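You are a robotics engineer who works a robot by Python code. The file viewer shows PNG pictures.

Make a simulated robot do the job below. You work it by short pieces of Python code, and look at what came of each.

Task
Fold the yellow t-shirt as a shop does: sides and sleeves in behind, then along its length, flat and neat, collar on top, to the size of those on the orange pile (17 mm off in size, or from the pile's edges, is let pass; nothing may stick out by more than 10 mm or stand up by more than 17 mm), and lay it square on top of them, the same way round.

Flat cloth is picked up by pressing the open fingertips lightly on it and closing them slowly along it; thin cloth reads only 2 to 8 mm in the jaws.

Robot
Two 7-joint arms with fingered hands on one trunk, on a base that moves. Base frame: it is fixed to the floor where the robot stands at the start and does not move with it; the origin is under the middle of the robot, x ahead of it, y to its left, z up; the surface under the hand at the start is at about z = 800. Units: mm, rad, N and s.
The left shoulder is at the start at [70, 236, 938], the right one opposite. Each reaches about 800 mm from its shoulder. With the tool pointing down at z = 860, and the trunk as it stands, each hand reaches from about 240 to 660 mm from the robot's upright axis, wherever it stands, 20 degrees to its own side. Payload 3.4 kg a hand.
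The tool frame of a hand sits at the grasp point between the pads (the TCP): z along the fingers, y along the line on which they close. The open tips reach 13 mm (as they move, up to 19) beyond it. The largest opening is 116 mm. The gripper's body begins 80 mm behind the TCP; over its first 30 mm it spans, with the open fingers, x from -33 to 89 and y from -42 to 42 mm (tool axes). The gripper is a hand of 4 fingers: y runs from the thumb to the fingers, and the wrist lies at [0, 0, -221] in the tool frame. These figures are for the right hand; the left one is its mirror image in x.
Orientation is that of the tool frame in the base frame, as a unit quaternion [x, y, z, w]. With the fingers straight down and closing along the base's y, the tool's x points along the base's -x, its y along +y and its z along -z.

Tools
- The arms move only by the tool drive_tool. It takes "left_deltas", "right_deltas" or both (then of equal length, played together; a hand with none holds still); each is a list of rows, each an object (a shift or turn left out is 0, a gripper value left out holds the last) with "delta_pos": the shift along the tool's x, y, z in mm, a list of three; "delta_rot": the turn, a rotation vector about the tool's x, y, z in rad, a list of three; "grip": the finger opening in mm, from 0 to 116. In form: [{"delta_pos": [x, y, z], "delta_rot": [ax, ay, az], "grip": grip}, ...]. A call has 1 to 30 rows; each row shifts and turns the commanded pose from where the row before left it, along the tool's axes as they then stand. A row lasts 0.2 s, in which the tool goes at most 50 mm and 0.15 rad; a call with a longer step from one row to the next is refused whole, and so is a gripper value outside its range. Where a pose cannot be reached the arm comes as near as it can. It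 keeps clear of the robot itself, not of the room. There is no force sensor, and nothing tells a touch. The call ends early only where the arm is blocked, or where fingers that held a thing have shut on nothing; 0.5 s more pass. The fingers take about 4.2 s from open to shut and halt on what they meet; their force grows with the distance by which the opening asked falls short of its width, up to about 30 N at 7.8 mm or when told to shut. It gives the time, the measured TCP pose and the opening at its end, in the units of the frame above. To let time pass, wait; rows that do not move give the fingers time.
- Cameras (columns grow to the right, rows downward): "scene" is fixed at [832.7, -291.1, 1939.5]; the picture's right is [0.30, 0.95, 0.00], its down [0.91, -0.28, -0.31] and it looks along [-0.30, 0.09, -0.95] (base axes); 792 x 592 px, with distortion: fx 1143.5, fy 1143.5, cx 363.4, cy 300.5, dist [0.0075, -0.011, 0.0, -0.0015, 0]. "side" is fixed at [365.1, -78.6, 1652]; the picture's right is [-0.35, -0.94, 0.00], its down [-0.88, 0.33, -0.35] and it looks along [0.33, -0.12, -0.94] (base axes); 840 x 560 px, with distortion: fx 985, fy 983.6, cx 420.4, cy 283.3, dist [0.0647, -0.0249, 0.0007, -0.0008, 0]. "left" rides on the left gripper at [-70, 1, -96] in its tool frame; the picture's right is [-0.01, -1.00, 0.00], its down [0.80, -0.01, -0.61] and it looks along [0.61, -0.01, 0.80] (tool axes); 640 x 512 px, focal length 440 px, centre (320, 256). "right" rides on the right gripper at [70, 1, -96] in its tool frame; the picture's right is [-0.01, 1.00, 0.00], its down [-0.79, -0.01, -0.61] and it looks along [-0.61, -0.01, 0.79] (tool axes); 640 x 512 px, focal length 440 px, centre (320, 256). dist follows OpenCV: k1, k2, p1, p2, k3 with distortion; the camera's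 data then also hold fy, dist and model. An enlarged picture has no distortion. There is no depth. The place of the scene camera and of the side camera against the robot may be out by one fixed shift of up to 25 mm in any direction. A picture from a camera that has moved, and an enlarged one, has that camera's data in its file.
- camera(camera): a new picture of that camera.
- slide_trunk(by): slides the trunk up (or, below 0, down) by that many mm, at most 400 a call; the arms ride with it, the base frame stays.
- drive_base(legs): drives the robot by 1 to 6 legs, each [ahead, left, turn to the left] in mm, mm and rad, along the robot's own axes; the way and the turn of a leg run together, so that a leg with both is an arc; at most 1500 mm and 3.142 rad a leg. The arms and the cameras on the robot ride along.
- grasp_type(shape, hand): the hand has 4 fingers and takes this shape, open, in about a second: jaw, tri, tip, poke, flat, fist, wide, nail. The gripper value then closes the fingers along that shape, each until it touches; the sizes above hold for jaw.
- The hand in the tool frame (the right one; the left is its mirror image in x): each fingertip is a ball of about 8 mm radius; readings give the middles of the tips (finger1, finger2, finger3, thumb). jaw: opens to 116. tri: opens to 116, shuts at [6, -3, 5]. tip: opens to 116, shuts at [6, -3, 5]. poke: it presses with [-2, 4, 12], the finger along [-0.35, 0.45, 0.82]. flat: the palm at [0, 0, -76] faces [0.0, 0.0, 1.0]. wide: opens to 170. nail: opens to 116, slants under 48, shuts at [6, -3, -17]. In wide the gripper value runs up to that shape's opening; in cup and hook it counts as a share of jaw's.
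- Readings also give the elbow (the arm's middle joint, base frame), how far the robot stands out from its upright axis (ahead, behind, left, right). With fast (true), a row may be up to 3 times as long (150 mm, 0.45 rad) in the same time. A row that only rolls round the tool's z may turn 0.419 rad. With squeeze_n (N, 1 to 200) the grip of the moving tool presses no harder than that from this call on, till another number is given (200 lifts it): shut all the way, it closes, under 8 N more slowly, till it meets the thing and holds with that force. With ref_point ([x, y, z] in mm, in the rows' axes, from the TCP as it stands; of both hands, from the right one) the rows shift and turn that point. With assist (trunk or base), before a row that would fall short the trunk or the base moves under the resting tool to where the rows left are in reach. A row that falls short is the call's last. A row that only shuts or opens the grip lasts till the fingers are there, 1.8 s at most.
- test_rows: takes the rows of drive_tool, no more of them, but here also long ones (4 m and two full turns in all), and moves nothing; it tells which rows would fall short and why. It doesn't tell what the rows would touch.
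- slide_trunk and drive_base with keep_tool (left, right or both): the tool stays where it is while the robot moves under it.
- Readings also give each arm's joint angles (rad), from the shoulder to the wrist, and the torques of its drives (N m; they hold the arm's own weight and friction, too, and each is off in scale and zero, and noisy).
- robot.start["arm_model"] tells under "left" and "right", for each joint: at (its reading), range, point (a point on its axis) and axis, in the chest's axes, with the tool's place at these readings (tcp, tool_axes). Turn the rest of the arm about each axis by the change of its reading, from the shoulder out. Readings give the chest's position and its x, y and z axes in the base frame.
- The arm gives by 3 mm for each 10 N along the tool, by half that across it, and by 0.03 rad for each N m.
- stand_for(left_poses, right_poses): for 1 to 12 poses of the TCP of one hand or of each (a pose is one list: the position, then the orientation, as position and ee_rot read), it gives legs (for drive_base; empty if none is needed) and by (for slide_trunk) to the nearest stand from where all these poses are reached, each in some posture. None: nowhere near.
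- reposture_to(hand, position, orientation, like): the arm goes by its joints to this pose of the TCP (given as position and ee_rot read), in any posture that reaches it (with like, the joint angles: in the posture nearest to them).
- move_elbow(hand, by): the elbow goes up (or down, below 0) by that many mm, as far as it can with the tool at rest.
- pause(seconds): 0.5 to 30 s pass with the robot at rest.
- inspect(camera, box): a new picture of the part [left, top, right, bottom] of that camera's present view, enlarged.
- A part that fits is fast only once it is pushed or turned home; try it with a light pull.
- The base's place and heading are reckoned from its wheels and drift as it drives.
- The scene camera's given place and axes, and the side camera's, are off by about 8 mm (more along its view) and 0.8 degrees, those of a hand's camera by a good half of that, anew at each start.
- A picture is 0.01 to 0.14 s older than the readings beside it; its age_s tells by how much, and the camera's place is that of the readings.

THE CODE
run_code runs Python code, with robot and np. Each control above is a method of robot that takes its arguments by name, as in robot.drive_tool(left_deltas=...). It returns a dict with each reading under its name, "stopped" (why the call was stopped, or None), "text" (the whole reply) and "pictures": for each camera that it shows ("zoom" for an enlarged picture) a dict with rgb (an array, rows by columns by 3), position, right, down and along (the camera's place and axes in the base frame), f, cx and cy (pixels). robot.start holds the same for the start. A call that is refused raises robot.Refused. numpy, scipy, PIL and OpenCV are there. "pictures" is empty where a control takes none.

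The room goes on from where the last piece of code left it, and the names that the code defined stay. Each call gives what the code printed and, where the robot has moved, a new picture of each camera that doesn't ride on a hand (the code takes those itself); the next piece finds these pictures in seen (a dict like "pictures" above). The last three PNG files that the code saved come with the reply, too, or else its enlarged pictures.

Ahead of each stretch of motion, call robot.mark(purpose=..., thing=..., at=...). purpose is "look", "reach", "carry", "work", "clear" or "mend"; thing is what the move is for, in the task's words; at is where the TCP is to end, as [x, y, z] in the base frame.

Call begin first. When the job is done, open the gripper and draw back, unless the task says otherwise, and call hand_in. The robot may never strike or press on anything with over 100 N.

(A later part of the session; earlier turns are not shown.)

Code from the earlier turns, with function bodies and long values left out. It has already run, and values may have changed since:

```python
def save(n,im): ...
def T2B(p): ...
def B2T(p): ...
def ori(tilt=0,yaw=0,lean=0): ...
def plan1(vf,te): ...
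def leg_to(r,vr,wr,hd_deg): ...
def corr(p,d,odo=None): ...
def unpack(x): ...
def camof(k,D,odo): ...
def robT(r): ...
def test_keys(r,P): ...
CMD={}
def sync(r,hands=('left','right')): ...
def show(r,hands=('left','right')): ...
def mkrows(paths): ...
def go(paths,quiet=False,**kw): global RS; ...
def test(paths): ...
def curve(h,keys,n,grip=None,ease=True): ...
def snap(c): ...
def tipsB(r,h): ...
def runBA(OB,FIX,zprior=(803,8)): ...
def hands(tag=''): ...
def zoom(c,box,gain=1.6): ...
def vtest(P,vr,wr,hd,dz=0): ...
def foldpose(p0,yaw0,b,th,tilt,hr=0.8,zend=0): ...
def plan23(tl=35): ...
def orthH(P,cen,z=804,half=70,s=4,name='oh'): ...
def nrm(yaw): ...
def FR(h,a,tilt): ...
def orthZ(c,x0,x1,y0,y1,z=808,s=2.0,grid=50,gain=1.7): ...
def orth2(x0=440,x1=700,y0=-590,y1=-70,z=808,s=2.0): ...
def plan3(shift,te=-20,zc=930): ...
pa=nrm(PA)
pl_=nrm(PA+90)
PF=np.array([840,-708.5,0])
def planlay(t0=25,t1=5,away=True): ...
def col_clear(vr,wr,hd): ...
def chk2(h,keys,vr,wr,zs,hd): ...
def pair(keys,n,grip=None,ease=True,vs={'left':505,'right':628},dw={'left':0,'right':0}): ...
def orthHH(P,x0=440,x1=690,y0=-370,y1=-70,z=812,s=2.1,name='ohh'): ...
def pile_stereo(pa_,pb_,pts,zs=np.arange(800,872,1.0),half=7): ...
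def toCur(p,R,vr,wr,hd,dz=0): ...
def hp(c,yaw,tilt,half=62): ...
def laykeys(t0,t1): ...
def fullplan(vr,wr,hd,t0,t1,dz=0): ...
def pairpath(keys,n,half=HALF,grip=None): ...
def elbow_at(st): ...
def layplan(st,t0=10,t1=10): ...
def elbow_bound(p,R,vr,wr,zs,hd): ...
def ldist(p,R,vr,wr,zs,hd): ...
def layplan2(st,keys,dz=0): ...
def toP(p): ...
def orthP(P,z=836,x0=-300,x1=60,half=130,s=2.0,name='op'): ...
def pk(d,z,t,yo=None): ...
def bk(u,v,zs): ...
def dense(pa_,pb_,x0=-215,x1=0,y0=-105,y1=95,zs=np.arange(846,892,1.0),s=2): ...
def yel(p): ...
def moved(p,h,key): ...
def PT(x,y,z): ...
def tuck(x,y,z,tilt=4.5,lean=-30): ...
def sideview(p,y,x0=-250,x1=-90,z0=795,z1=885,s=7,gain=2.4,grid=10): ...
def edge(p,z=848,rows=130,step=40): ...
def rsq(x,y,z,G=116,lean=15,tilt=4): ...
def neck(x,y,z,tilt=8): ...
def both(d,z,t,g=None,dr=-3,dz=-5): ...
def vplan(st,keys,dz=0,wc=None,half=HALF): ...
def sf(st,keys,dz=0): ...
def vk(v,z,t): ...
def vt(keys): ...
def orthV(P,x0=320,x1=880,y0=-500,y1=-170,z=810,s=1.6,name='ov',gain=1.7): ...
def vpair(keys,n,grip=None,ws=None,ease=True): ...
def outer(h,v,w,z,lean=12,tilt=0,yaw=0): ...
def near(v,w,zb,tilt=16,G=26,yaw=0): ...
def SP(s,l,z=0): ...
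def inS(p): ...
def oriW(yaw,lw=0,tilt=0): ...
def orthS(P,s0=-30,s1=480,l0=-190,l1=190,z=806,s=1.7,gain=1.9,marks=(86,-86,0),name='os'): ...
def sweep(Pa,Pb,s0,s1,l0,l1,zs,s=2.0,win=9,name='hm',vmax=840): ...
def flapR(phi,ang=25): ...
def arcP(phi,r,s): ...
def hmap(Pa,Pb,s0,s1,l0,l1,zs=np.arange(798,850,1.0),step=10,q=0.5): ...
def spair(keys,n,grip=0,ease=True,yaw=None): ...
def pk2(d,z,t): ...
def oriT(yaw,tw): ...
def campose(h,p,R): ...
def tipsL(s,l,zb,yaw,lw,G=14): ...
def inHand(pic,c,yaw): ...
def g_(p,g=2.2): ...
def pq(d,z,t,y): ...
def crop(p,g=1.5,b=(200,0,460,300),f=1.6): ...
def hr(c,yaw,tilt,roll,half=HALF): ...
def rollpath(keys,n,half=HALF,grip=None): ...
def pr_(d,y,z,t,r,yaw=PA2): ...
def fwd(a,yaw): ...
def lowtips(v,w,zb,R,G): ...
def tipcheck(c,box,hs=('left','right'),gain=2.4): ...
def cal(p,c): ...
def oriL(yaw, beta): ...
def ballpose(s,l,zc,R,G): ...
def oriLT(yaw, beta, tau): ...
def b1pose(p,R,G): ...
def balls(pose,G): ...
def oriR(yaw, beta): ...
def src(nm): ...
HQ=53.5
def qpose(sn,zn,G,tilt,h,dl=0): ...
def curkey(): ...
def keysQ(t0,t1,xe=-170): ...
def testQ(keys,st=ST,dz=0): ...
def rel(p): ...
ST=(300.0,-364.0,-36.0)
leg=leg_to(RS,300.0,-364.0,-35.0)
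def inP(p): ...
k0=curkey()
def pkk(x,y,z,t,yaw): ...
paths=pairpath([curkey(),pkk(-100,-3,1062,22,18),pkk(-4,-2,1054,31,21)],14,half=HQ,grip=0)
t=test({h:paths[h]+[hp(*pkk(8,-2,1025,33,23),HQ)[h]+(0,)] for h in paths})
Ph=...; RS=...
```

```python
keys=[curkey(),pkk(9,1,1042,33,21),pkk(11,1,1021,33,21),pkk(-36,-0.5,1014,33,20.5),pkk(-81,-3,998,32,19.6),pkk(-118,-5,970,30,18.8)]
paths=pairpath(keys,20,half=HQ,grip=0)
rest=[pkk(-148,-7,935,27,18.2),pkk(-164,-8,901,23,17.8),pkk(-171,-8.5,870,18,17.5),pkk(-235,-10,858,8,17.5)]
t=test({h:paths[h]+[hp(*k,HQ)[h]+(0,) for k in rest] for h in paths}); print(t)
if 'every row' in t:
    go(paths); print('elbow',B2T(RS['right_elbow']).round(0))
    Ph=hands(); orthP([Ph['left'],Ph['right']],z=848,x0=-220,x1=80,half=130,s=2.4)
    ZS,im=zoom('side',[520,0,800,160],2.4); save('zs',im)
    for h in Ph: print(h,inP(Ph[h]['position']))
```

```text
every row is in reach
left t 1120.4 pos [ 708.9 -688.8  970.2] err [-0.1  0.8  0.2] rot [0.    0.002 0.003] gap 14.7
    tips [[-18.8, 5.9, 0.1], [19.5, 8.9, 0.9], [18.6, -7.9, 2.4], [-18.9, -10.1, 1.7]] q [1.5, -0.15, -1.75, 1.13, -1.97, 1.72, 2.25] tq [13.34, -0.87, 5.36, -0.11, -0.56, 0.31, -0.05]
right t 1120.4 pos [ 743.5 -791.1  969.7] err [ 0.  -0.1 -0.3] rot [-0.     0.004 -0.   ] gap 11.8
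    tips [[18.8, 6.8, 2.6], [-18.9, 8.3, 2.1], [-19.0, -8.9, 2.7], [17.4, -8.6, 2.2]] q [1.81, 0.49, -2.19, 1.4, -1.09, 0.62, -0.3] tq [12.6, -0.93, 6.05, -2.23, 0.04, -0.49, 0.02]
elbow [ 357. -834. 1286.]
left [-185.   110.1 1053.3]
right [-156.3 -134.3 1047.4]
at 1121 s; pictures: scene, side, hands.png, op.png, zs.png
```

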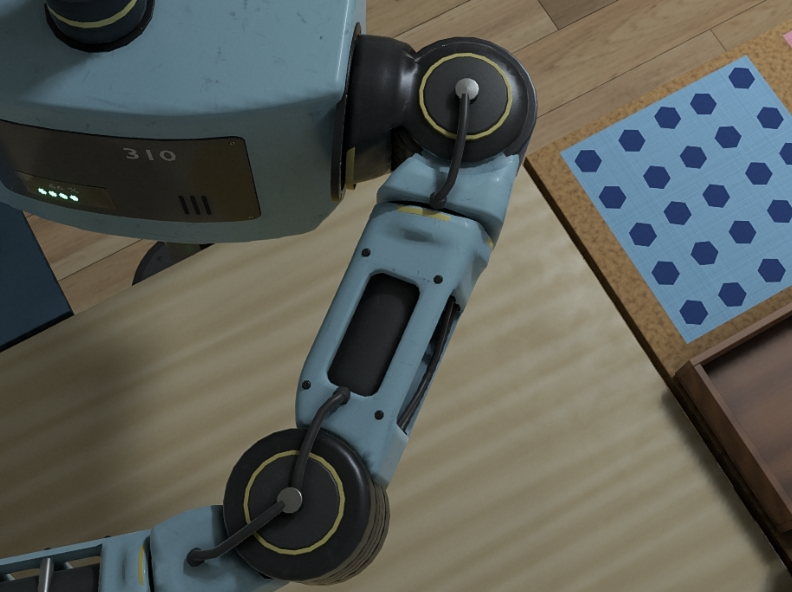

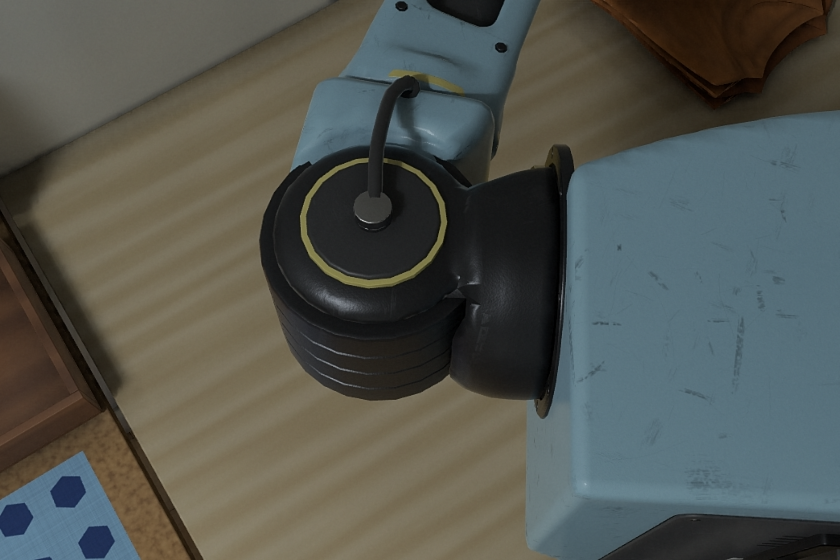

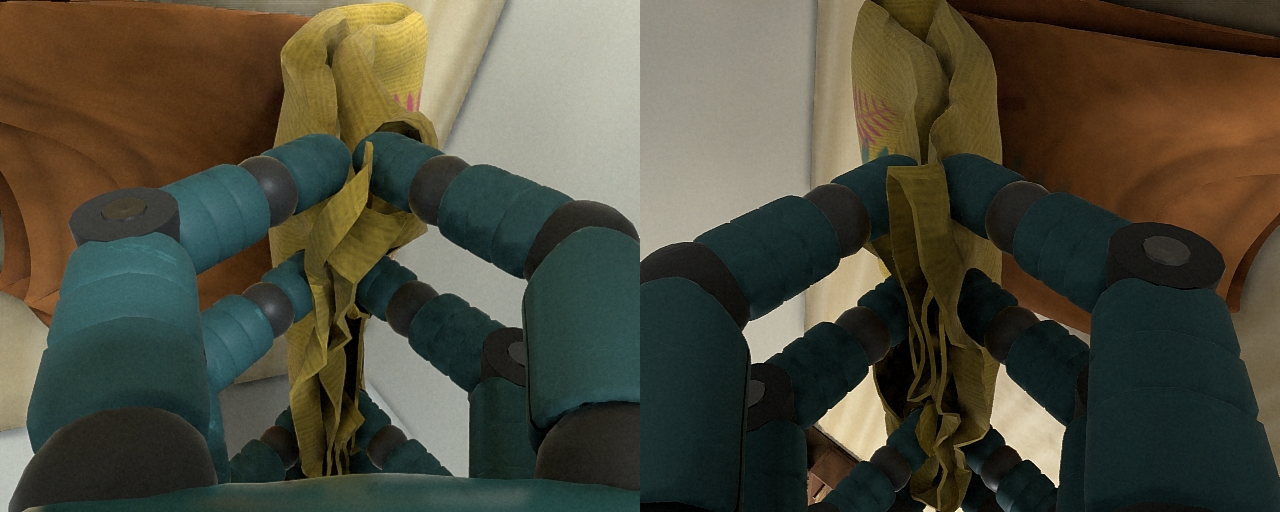

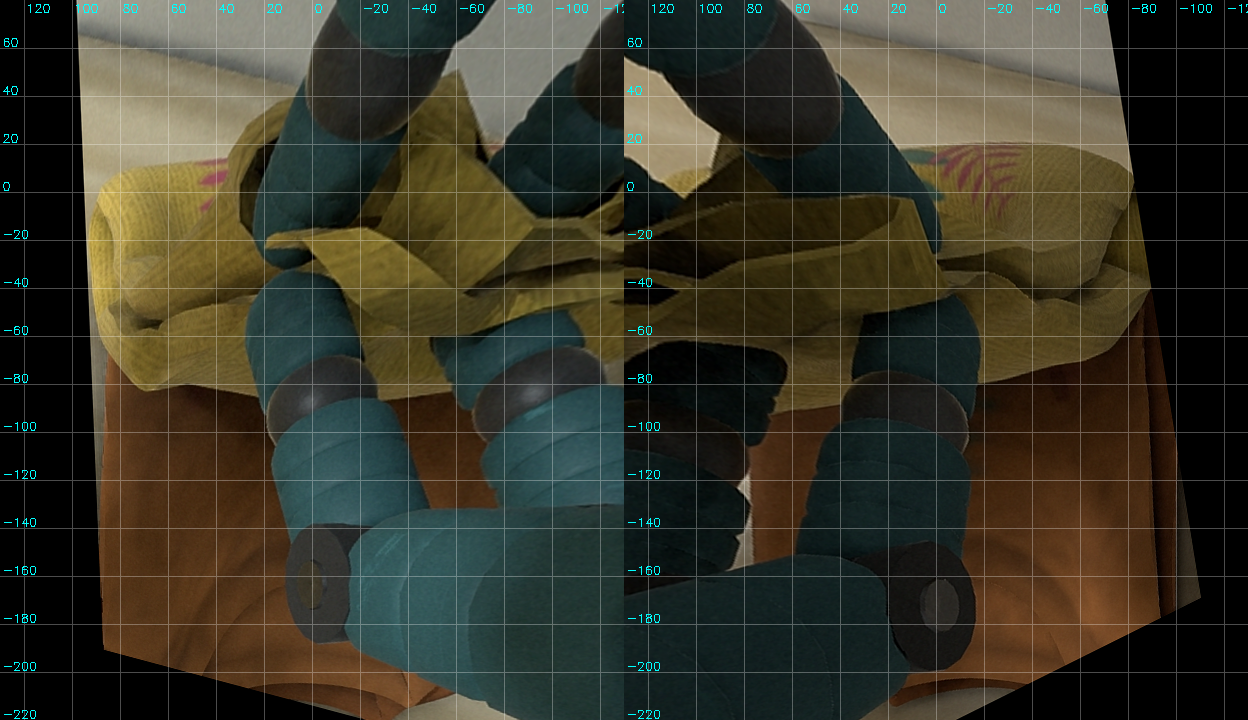

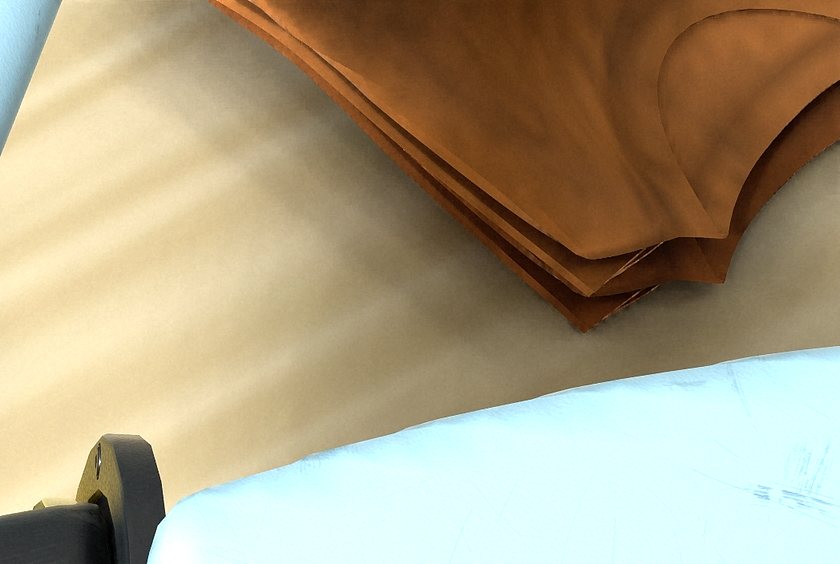

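```python
keys=[curkey(),pkk(-148,-7,936,30,18.2),pkk(-165,-8.5,902,29,17.8),pkk(-172,-9,878,28,17.5)]
paths=pairpath(keys,12,half=HQ,grip=0)
t=test(paths); print(t)
if 'every row' in t:
    go(paths); print('elbow',B2T(RS['right_elbow']).round(0))
    Ph=hands(); orthP([Ph['left'],Ph['right']],z=848,x0=-260,x1=60,half=130,s=2.4)
    ZS,im=zoom('side',[560,0,840,160],2.4); save('zs',im)
    for h in Ph: print(h,inP(Ph[h]['position']))
```

```text
every row is in reach
left t 1123.6 pos [ 658.  -705.   878.3] err [-0.5  0.6  0.3] rot [ 0.002 -0.    -0.001] gap 14.7
    tips [[-18.8, 5.9, 0.1], [19.5, 8.9, 0.9], [18.6, -7.9, 2.4], [-18.9, -10.1, 1.7]] q [1.3, -0.32, -1.85, 0.91, -2.04, 1.57, 2.28] tq [12.56, -2.3, 4.14, 0.31, -0.6, 0.29, 0.0]
right t 1123.6 pos [ 690.4 -807.9  878.2] err [-0.3 -0.4  0.2] rot [0.001 0.002 0.002] gap 11.8
    tips [[18.8, 6.8, 2.6], [-18.9, 8.3, 2.1], [-19.0, -8.9, 2.7], [17.4, -8.6, 2.2]] q [1.63, 0.6, -2.21, 1.46, -1.3, 0.5, -0.24] tq [11.94, -0.76, 5.61, -1.4, 0.0, -0.44, 0.06]
elbow [ 334. -851. 1241.]
left [-233.9  107.8  963.1]
right [-211.  -137.5  957.3]
at 1124 s; pictures: scene, side, hands.png, op.png, zs.png
```

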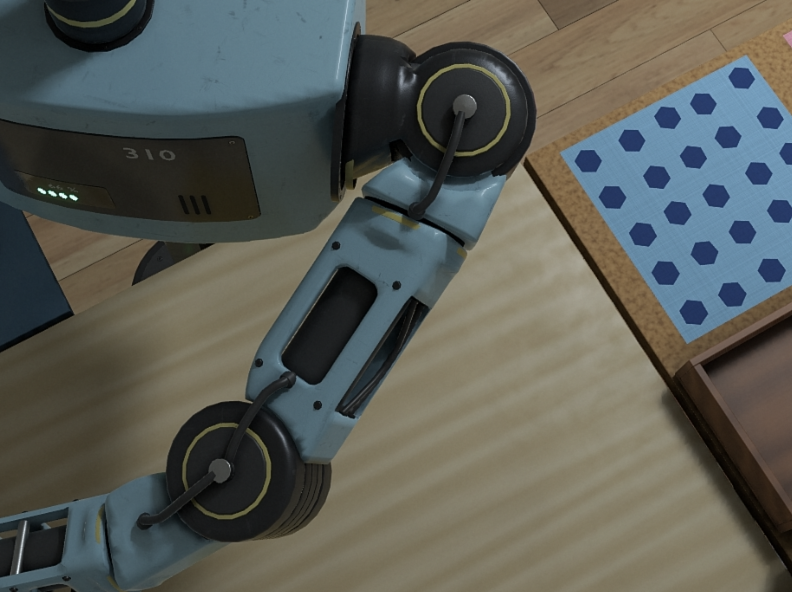

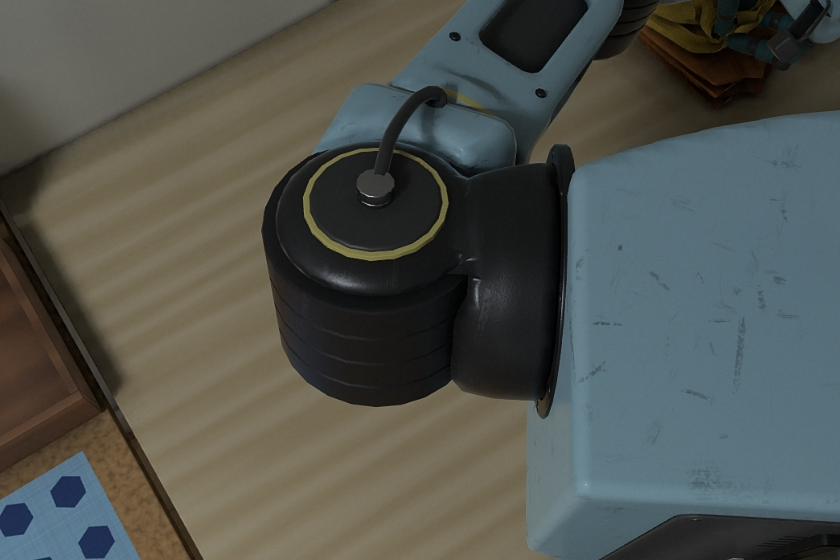

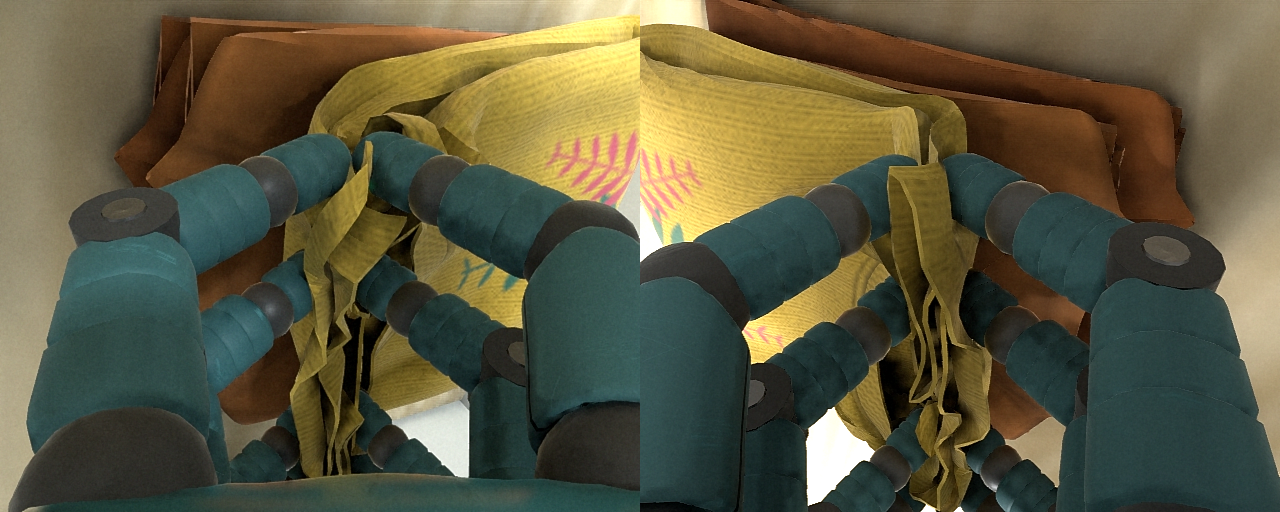

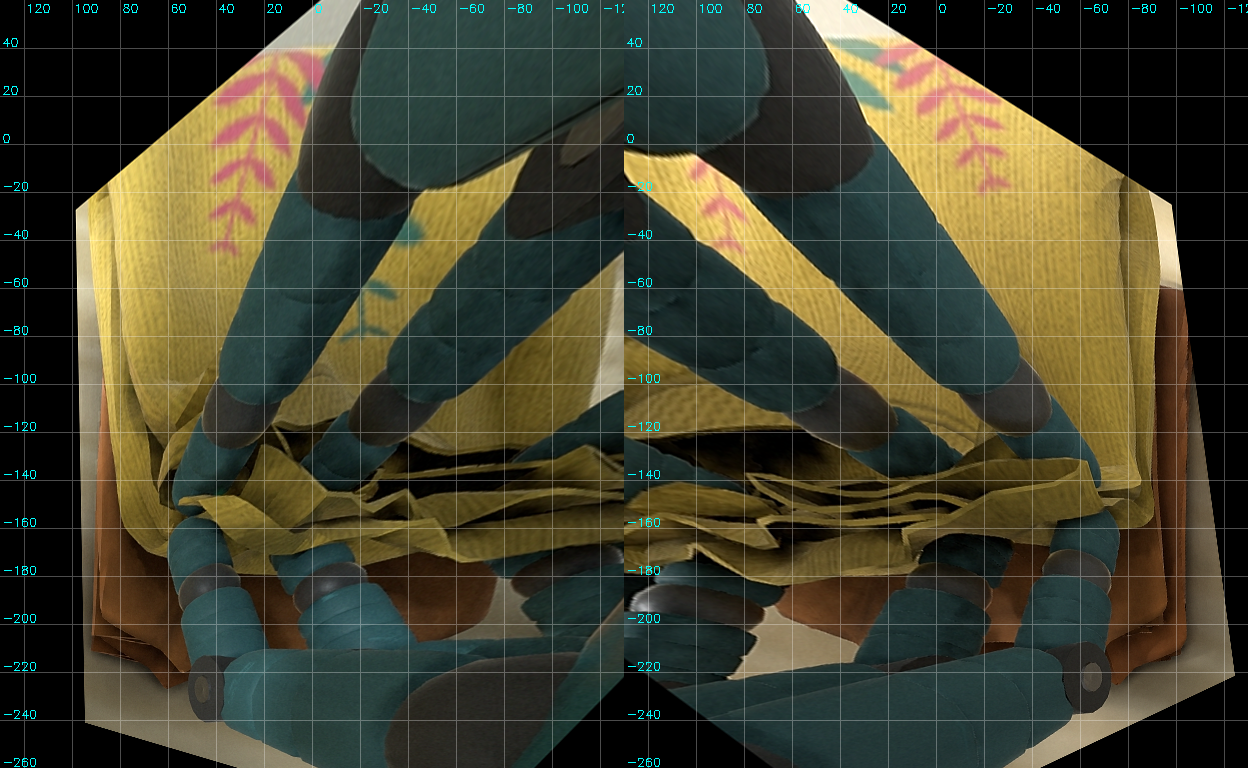

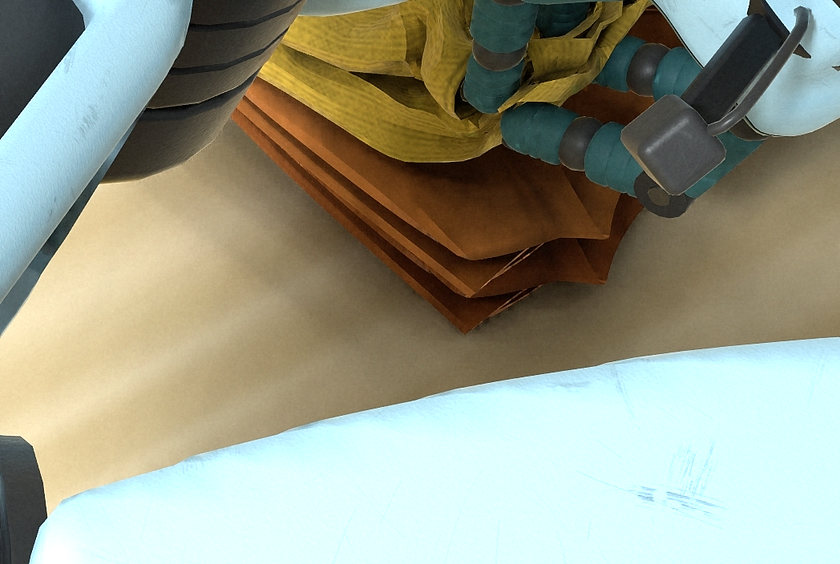

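```python
robot.mark(purpose='clear',thing='yellow t-shirt, let go of the shoulders and brush them flat',at=T2B(hp(*pkk(-246,-11,892,6,17),HQ)['left'][0]).tolist())
seq=[(-173,876,24,0),(-174,873,19,0),(-175,870,14,0),(-176,868,10,0),(-177,866.5,7,24),(-179.5,865.5,5,24),(-183,864.5,4,24),(-187,864,4,24),(-191,863.5,4,24),(-196,863,4,24),(-202,862.5,4,24),(-209,862,4,24),(-217,861.5,4,24),(-226,861,4,24),(-235,860.5,4,24),(-243,860.5,4,24),(-248,866,4,24),(-249,878,5,24),(-246,893,7,24)]
paths={h:[hp(*pkk(x,-9+(x+172)*0.03,z,t_,17.5-min(1,(-172-x)/40)*1.5),HQ)[h]+(g,) for x,z,t_,g in seq] for h in ('left','right')}
t=test(paths); print(t)
if 'every row' in t:
    go({h:paths[h][:9] for h in paths}); print('elbow',B2T(RS['right_elbow']).round(0))
    Ph=hands(); ZS,im=zoom('side',[600,0,840,140],2.4); save('zs',im)
```

```text
every row is in reach
left t 1126.1 pos [ 640.5 -708.9  863.8] err [-0.3  1.3  0.3] rot [-0.004 -0.003  0.008] gap 23.7
    tips [[-19.8, 20.0, 5.4], [19.2, 19.5, 3.9], [18.5, -20.4, 5.4], [-18.2, -19.7, 5.1]] q [1.25, -0.12, -1.67, 1.03, -1.89, 1.39, 2.14] tq [13.25, -2.08, 4.91, 1.64, 0.03, 0.08, -0.01]
right t 1126.1 pos [ 671.7 -813.   863.3] err [ 0.1 -0.3 -0.2] rot [-0.001 -0.003  0.003] gap 18.6
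    tips [[18.7, 8.7, 1.6], [-18.6, 9.7, 2.2], [-19.4, -10.9, 1.7], [18.8, -13.1, 2.0]] q [1.61, 0.37, -2.2, 1.21, -1.27, 0.94, -0.19] tq [12.82, -0.53, 4.62, -1.97, -0.07, 0.0, 0.02]
elbow [ 390. -817. 1239.]
at 1127 s; pictures: scene, side, hands.png, zs.png
```

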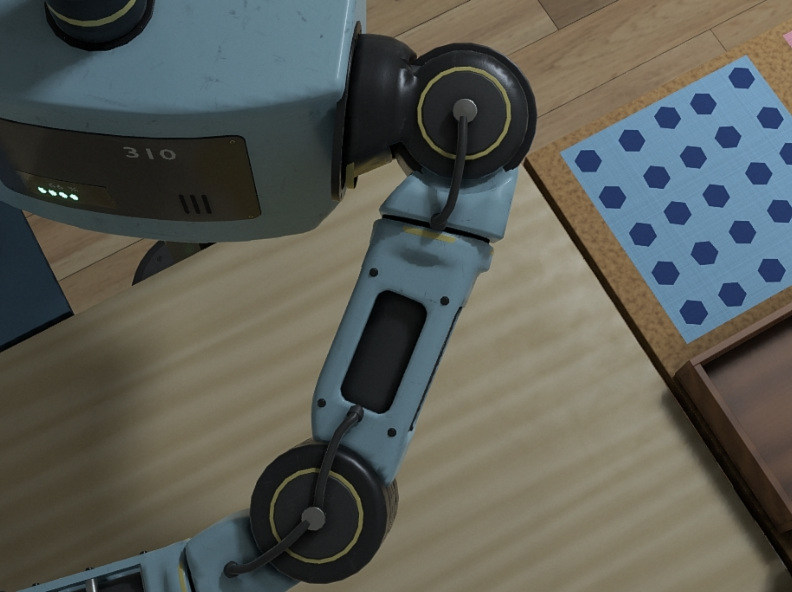

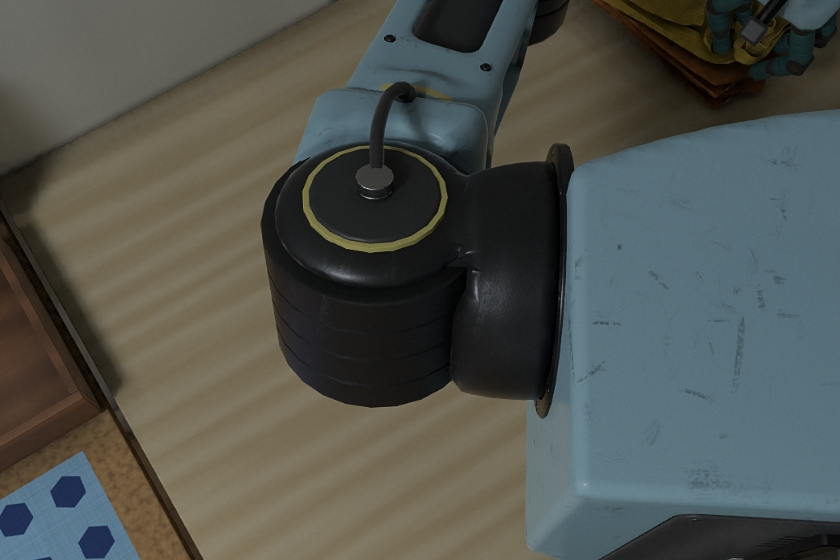

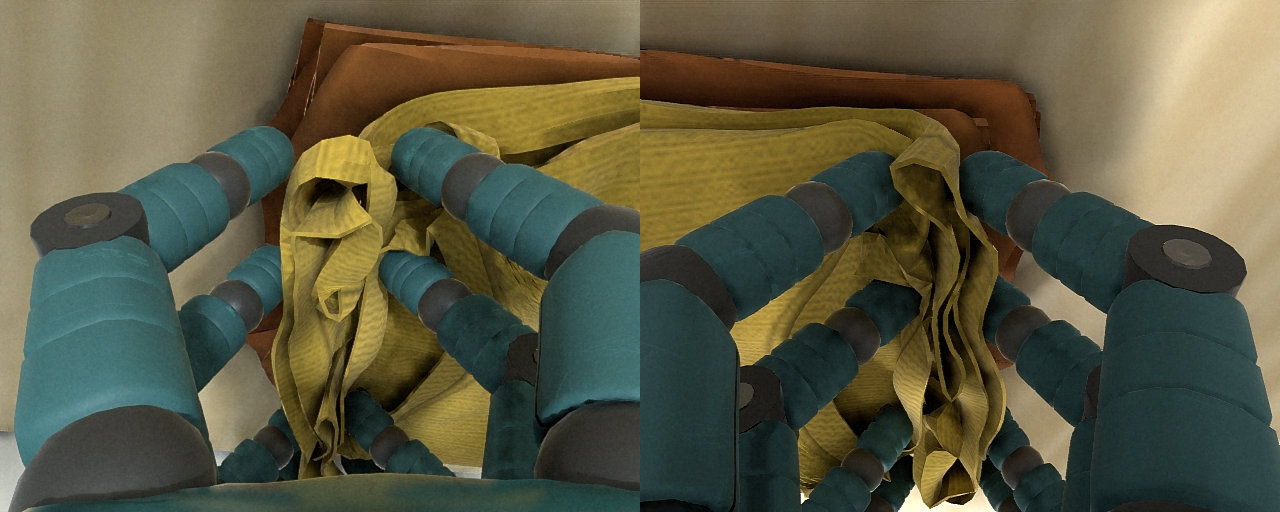

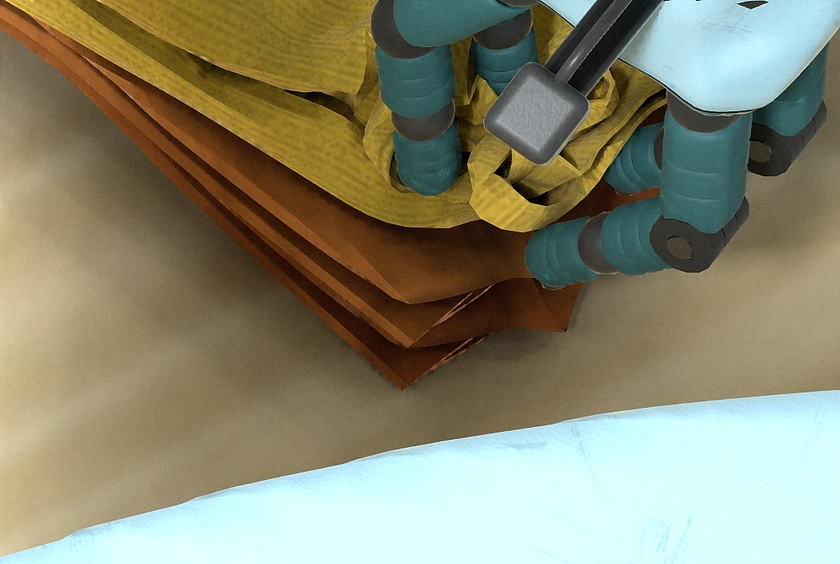

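```python
pR,RRq=CMD['right']
pr=[(pR+[0,0,z]-pa*d,RRq,g) for z,d,g in ((0.7,0.3,30),(1.4,0.8,32),(1.8,1.4,32),(2,2,32))]
go({'right':pr})
Ph=hands(); save('z1',np.hstack([zoom('left',[220,60,560,420],2.0)[1],zoom('right',[100,60,440,420],2.0)[1]]))
```

```text
right t 1128.5 pos [ 668.8 -814.1  865.5] err [-0.9 -1.   0. ] rot [-0.001 -0.003  0.003] gap 30.7
    tips [[19.4, 24.5, 4.9], [-19.2, 24.7, 5.3], [-18.9, -23.3, 4.4], [19.5, -23.8, 5.5]] q [1.62, 0.38, -2.2, 1.23, -1.28, 0.94, -0.18] tq [13.46, 0.19, 4.85, -1.52, -0.1, -0.14, 0.09]
at 1129 s; pictures: scene, side, hands.png, z1.png
```

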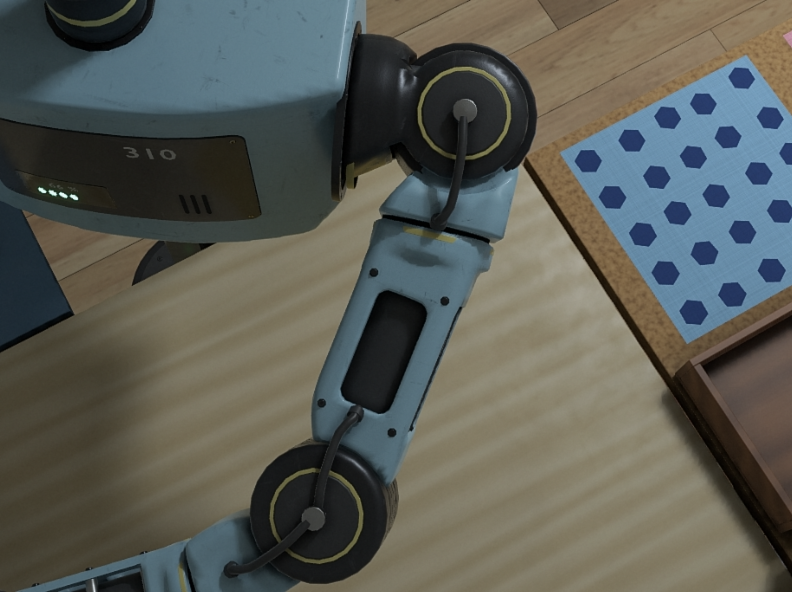

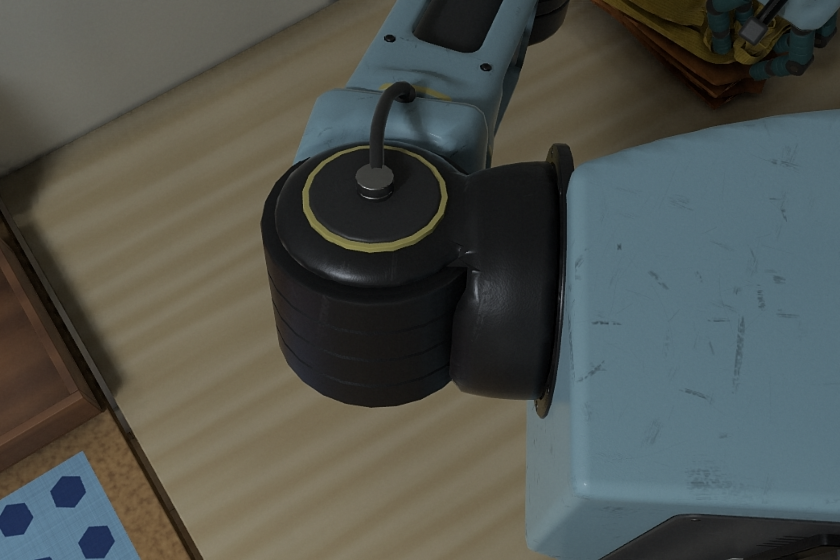

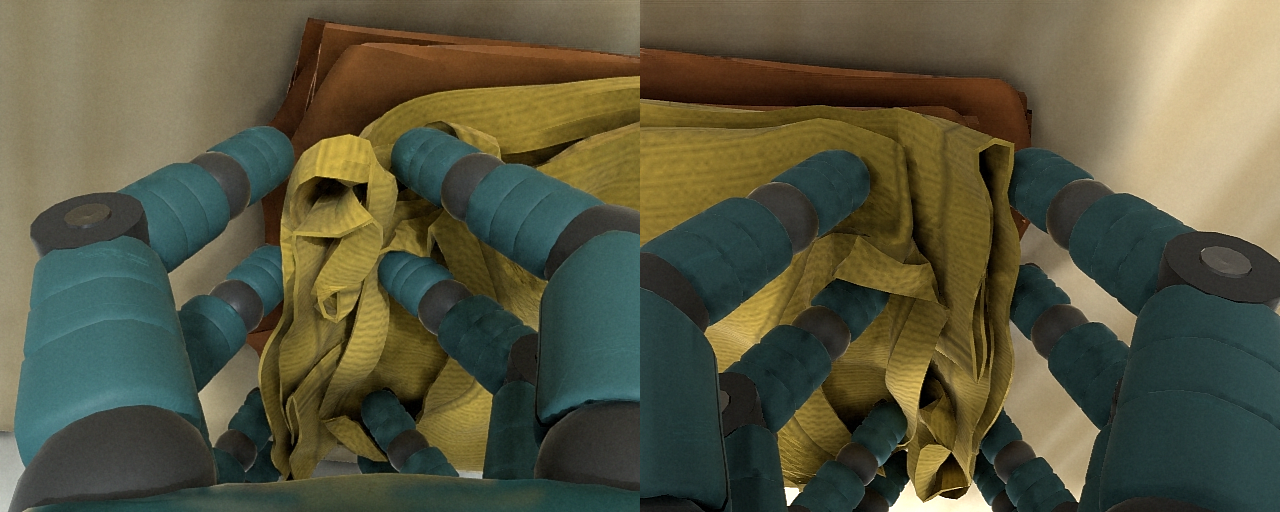

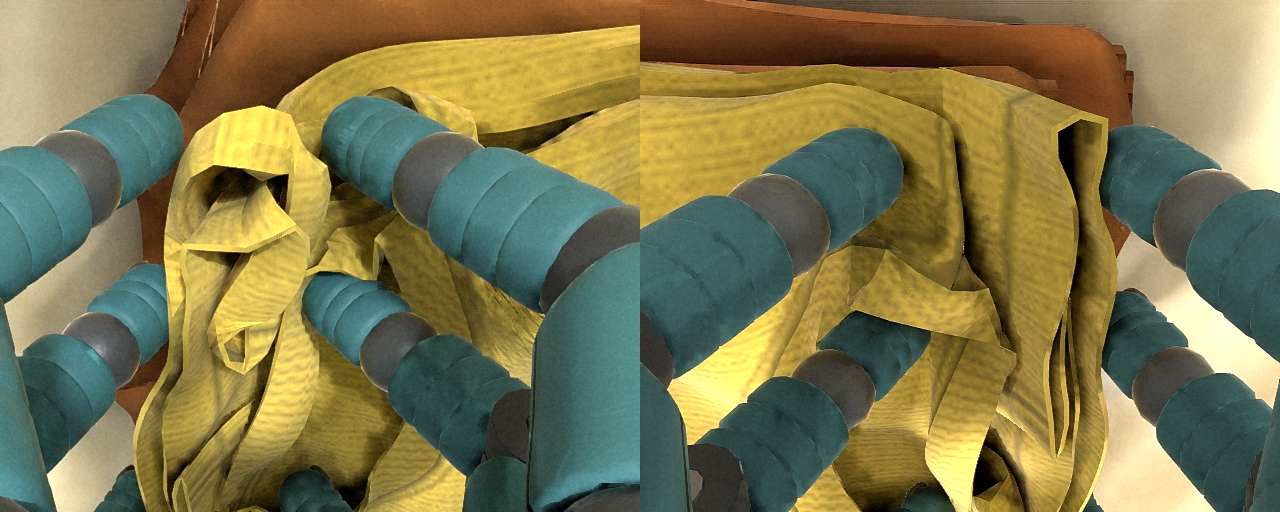

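```python
seq2=[(-194,864,4),(-199,863,4),(-205,862,4),(-212,861.5,4),(-220,861,4),(-228,860.5,4),(-236,860,4),(-243,860,4),(-249,862,4),(-252,872,4),(-250,890,6),(-243,912,9),(-232,932,12),(-222,945,14)]
paths={h:[hp(*pkk(x-(3 if h=='right' else 0),-9+(x+172)*0.03,z+(1 if h=='right' else 0),t_,17.5-min(1,(-172-x)/40)*1.5),HQ)[h]+(24 if h=='left' else 32,) for x,z,t_ in seq2] for h in ('left','right')}
t=test(paths); print(t)
if 'every row' in t:
    go(paths); print('elbow',B2T(RS['right_elbow']).round(0))
    Ph=hands(); ZS,im=zoom('side',[600,0,840,140],2.4); save('zs',im)
    orthP([Ph['left'],Ph['right']],z=850,x0=-270,x1=40,half=130,s=2.5)
```

```text
every row is in reach
left t 1132.0 pos [ 611.  -717.   945.7] err [-0.5  1.   0.7] rot [-0.    -0.001  0.001] gap 23.5
    tips [[-19.8, 20.0, 5.4], [19.2, 19.5, 3.9], [19.0, -19.9, 4.6], [-18.2, -19.7, 5.1]] q [1.41, -0.22, -1.65, 1.12, -1.88, 1.62, 2.28] tq [13.48, -1.83, 5.26, 0.23, -0.26, 0.29, 0.01]
right t 1132.0 pos [ 637.5 -821.8  945.7] err [-0.6 -0.2 -0.3] rot [0.003 0.004 0.   ] gap 32.2
    tips [[19.4, 24.5, 4.9], [-19.2, 24.7, 5.3], [-18.3, -23.6, 4.0], [19.5, -23.8, 5.5]] q [1.79, 0.72, -2.11, 1.62, -1.39, 0.93, -0.1] tq [11.31, -0.46, 6.22, -1.16, -0.04, -0.35, 0.04]
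elbow [ 303. -860. 1276.]
at 1132 s; pictures: scene, side, hands.png, zs.png, op.png
```

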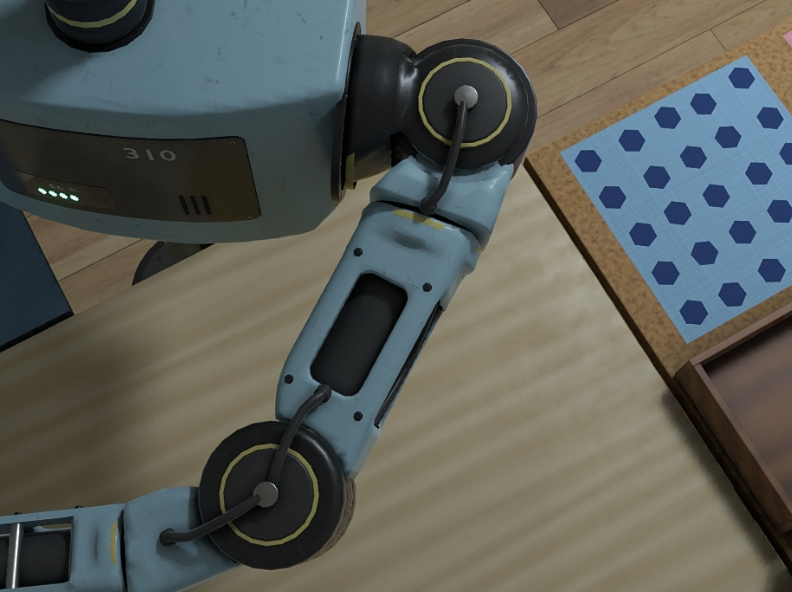

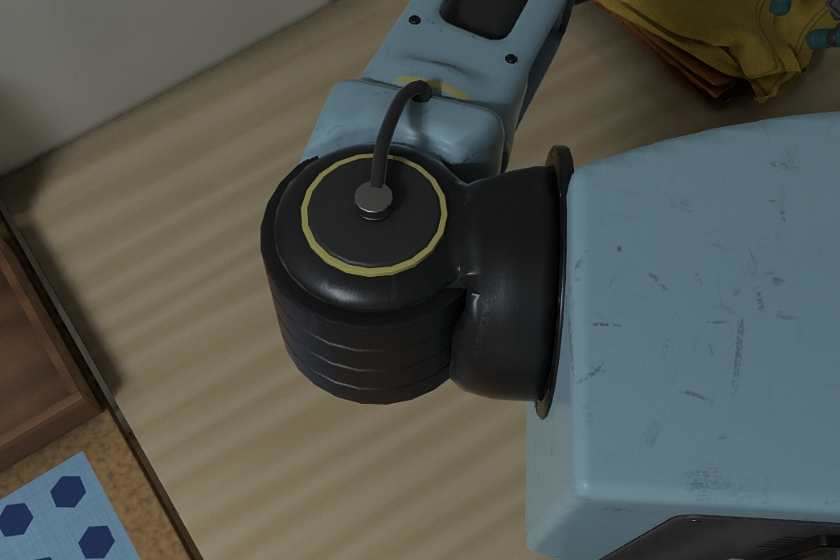

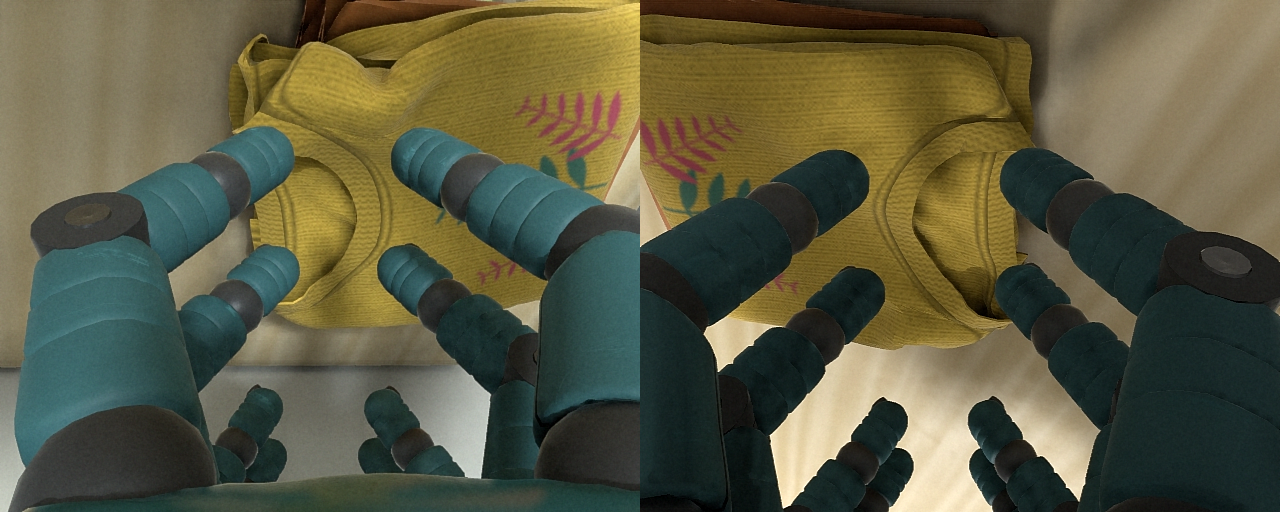

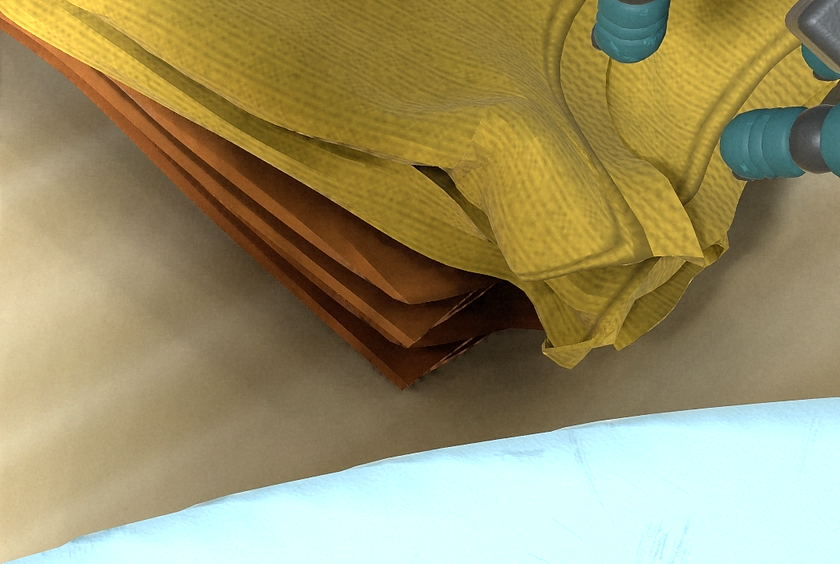

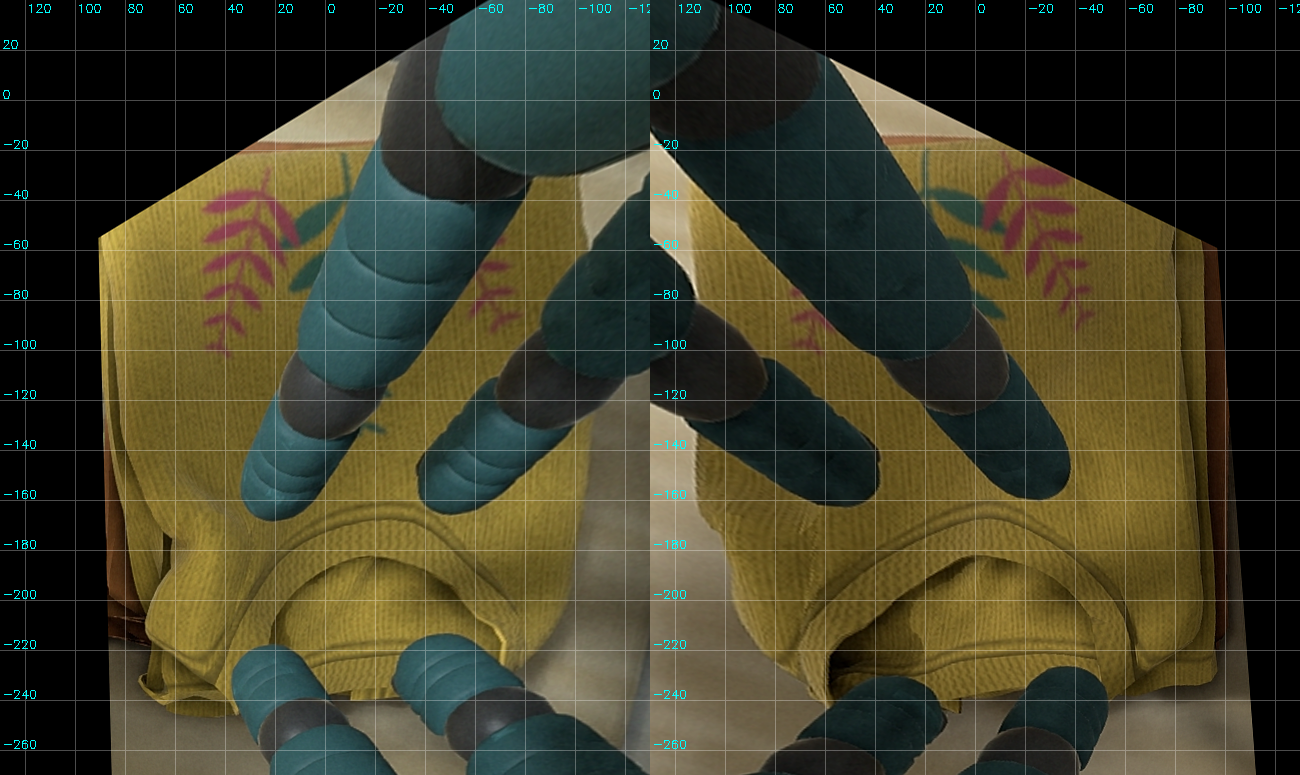

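```python
ZS,im=zoom('side',[560,0,840,160],2.4); save('zs',im)
print(src('hmap')); print(src('pile_stereo'))
for h in Ph: print(h,inP(Ph[h]['position']))
a=zoom('left',[200,0,460,210],2.0); b=zoom('right',[230,0,490,210],2.0); save('z1',np.hstack([a[1],b[1]]))
```

```text
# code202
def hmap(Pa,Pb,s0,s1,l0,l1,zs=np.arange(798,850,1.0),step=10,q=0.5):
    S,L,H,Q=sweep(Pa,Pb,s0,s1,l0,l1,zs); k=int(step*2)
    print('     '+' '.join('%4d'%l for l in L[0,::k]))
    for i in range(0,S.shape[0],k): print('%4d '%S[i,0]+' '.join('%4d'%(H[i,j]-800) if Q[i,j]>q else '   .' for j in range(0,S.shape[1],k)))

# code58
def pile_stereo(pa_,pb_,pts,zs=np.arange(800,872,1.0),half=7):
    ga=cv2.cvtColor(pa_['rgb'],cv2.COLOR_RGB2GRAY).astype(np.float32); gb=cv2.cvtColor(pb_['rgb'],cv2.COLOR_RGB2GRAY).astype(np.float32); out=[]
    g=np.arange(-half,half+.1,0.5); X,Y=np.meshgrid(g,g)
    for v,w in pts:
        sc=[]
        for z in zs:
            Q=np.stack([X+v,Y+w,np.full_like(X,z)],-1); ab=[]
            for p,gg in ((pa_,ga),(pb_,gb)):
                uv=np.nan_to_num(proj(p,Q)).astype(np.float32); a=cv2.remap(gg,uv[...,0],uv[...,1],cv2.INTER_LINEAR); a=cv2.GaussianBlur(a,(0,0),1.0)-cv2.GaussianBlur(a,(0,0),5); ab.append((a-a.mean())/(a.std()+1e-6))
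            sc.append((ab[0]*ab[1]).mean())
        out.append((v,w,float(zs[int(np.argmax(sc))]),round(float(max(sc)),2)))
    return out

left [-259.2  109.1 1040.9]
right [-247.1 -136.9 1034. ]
at 1132 s; pictures: zs.png, z1.png
```

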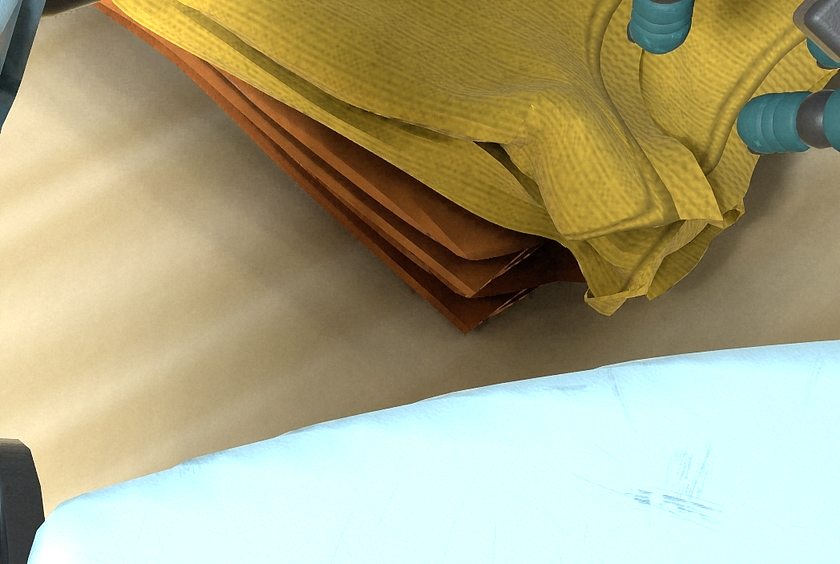

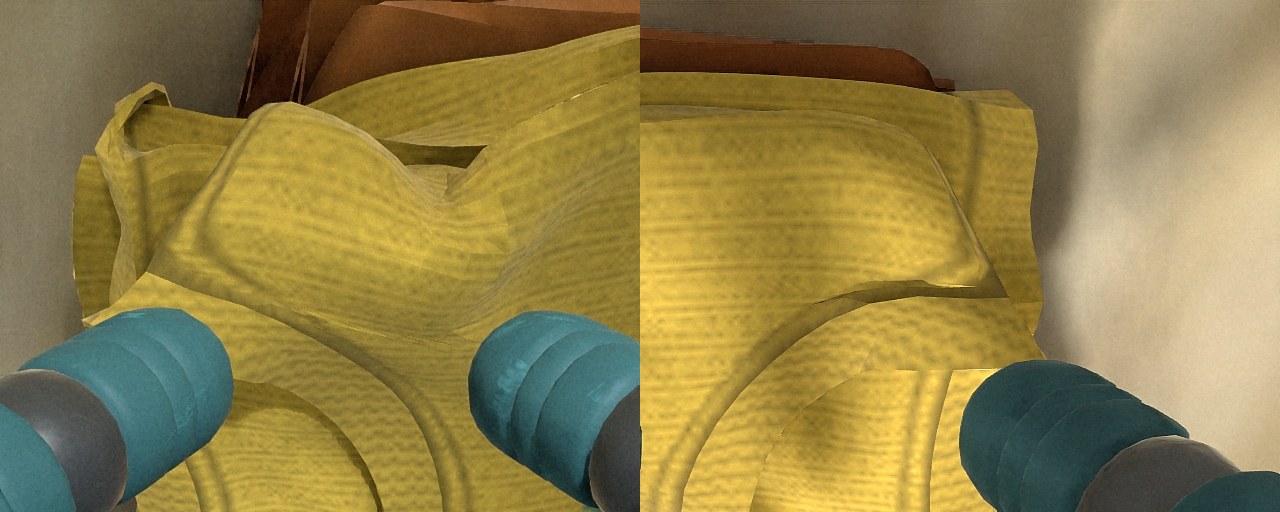

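```python
def PP(x,y,z): return PF+pa*x+pl_*y+[0,0,z]
RP=ori(6,15)
robot.mark(purpose='mend',thing='yellow t-shirt, stroke the hump out of its left shoulder',at=T2B(PP(-232,66,868)).tolist())
pl=curve('left',[(PP(-175,52,925),ori(10,15)),(PP(-135,56,900),RP),(PP(-132,57,880),RP)],11,14)
pr=curve('right',[(PP(-160,-60,930),ori(12,15)),(PP(-85,-56,900),ori(10,15)),(PP(-80,-56,880),ori(8,15))],11,14)
t=test({'left':pl+[(PP(-235,66,866),RP,14)],'right':pr+[(PP(-80,-56,862),ori(8,15),14)]}); print(t)
if 'every row' in t:
    go({'left':pl[:5],'right':pr[:5]},quiet=True); Pm=hands('m')
    go({'left':pl[5:],'right':pr[5:]}); Ph=hands()
    orthP([Pm['left'],Pm['right']],z=860,x0=-270,x1=40,half=130,s=2.5)
```

```text
every row is in reach
left t 1135.7 pos [ 698.2 -681.4  880.3] err [-0.3  1.8  0.3] rot [0.002 0.001 0.001] gap 13.8
    tips [[-18.7, 15.6, 5.0], [19.1, 15.0, 4.0], [19.2, -15.0, 5.6], [-18.1, -15.0, 5.3]] q [1.3, 0.04, -1.66, 1.14, -1.88, 1.42, 2.05] tq [13.81, -1.55, 4.87, 1.2, -0.13, 0.18, 0.02]
right t 1135.7 pos [ 775.2 -781.6  880. ] err [ 0.3 -0.3 -0. ] rot [0.002 0.001 0.005] gap 13.1
    tips [[19.0, 14.5, 5.2], [-19.0, 15.1, 5.6], [-19.6, -15.1, 4.8], [18.6, -14.7, 5.0]] q [1.42, -0.03, -2.0, 0.52, -1.22, 1.1, -0.39] tq [14.6, -0.19, 3.09, -1.57, -0.1, -0.32, 0.1]
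at 1136 s; pictures: scene, side, handsm.png, hands.png, op.png
```

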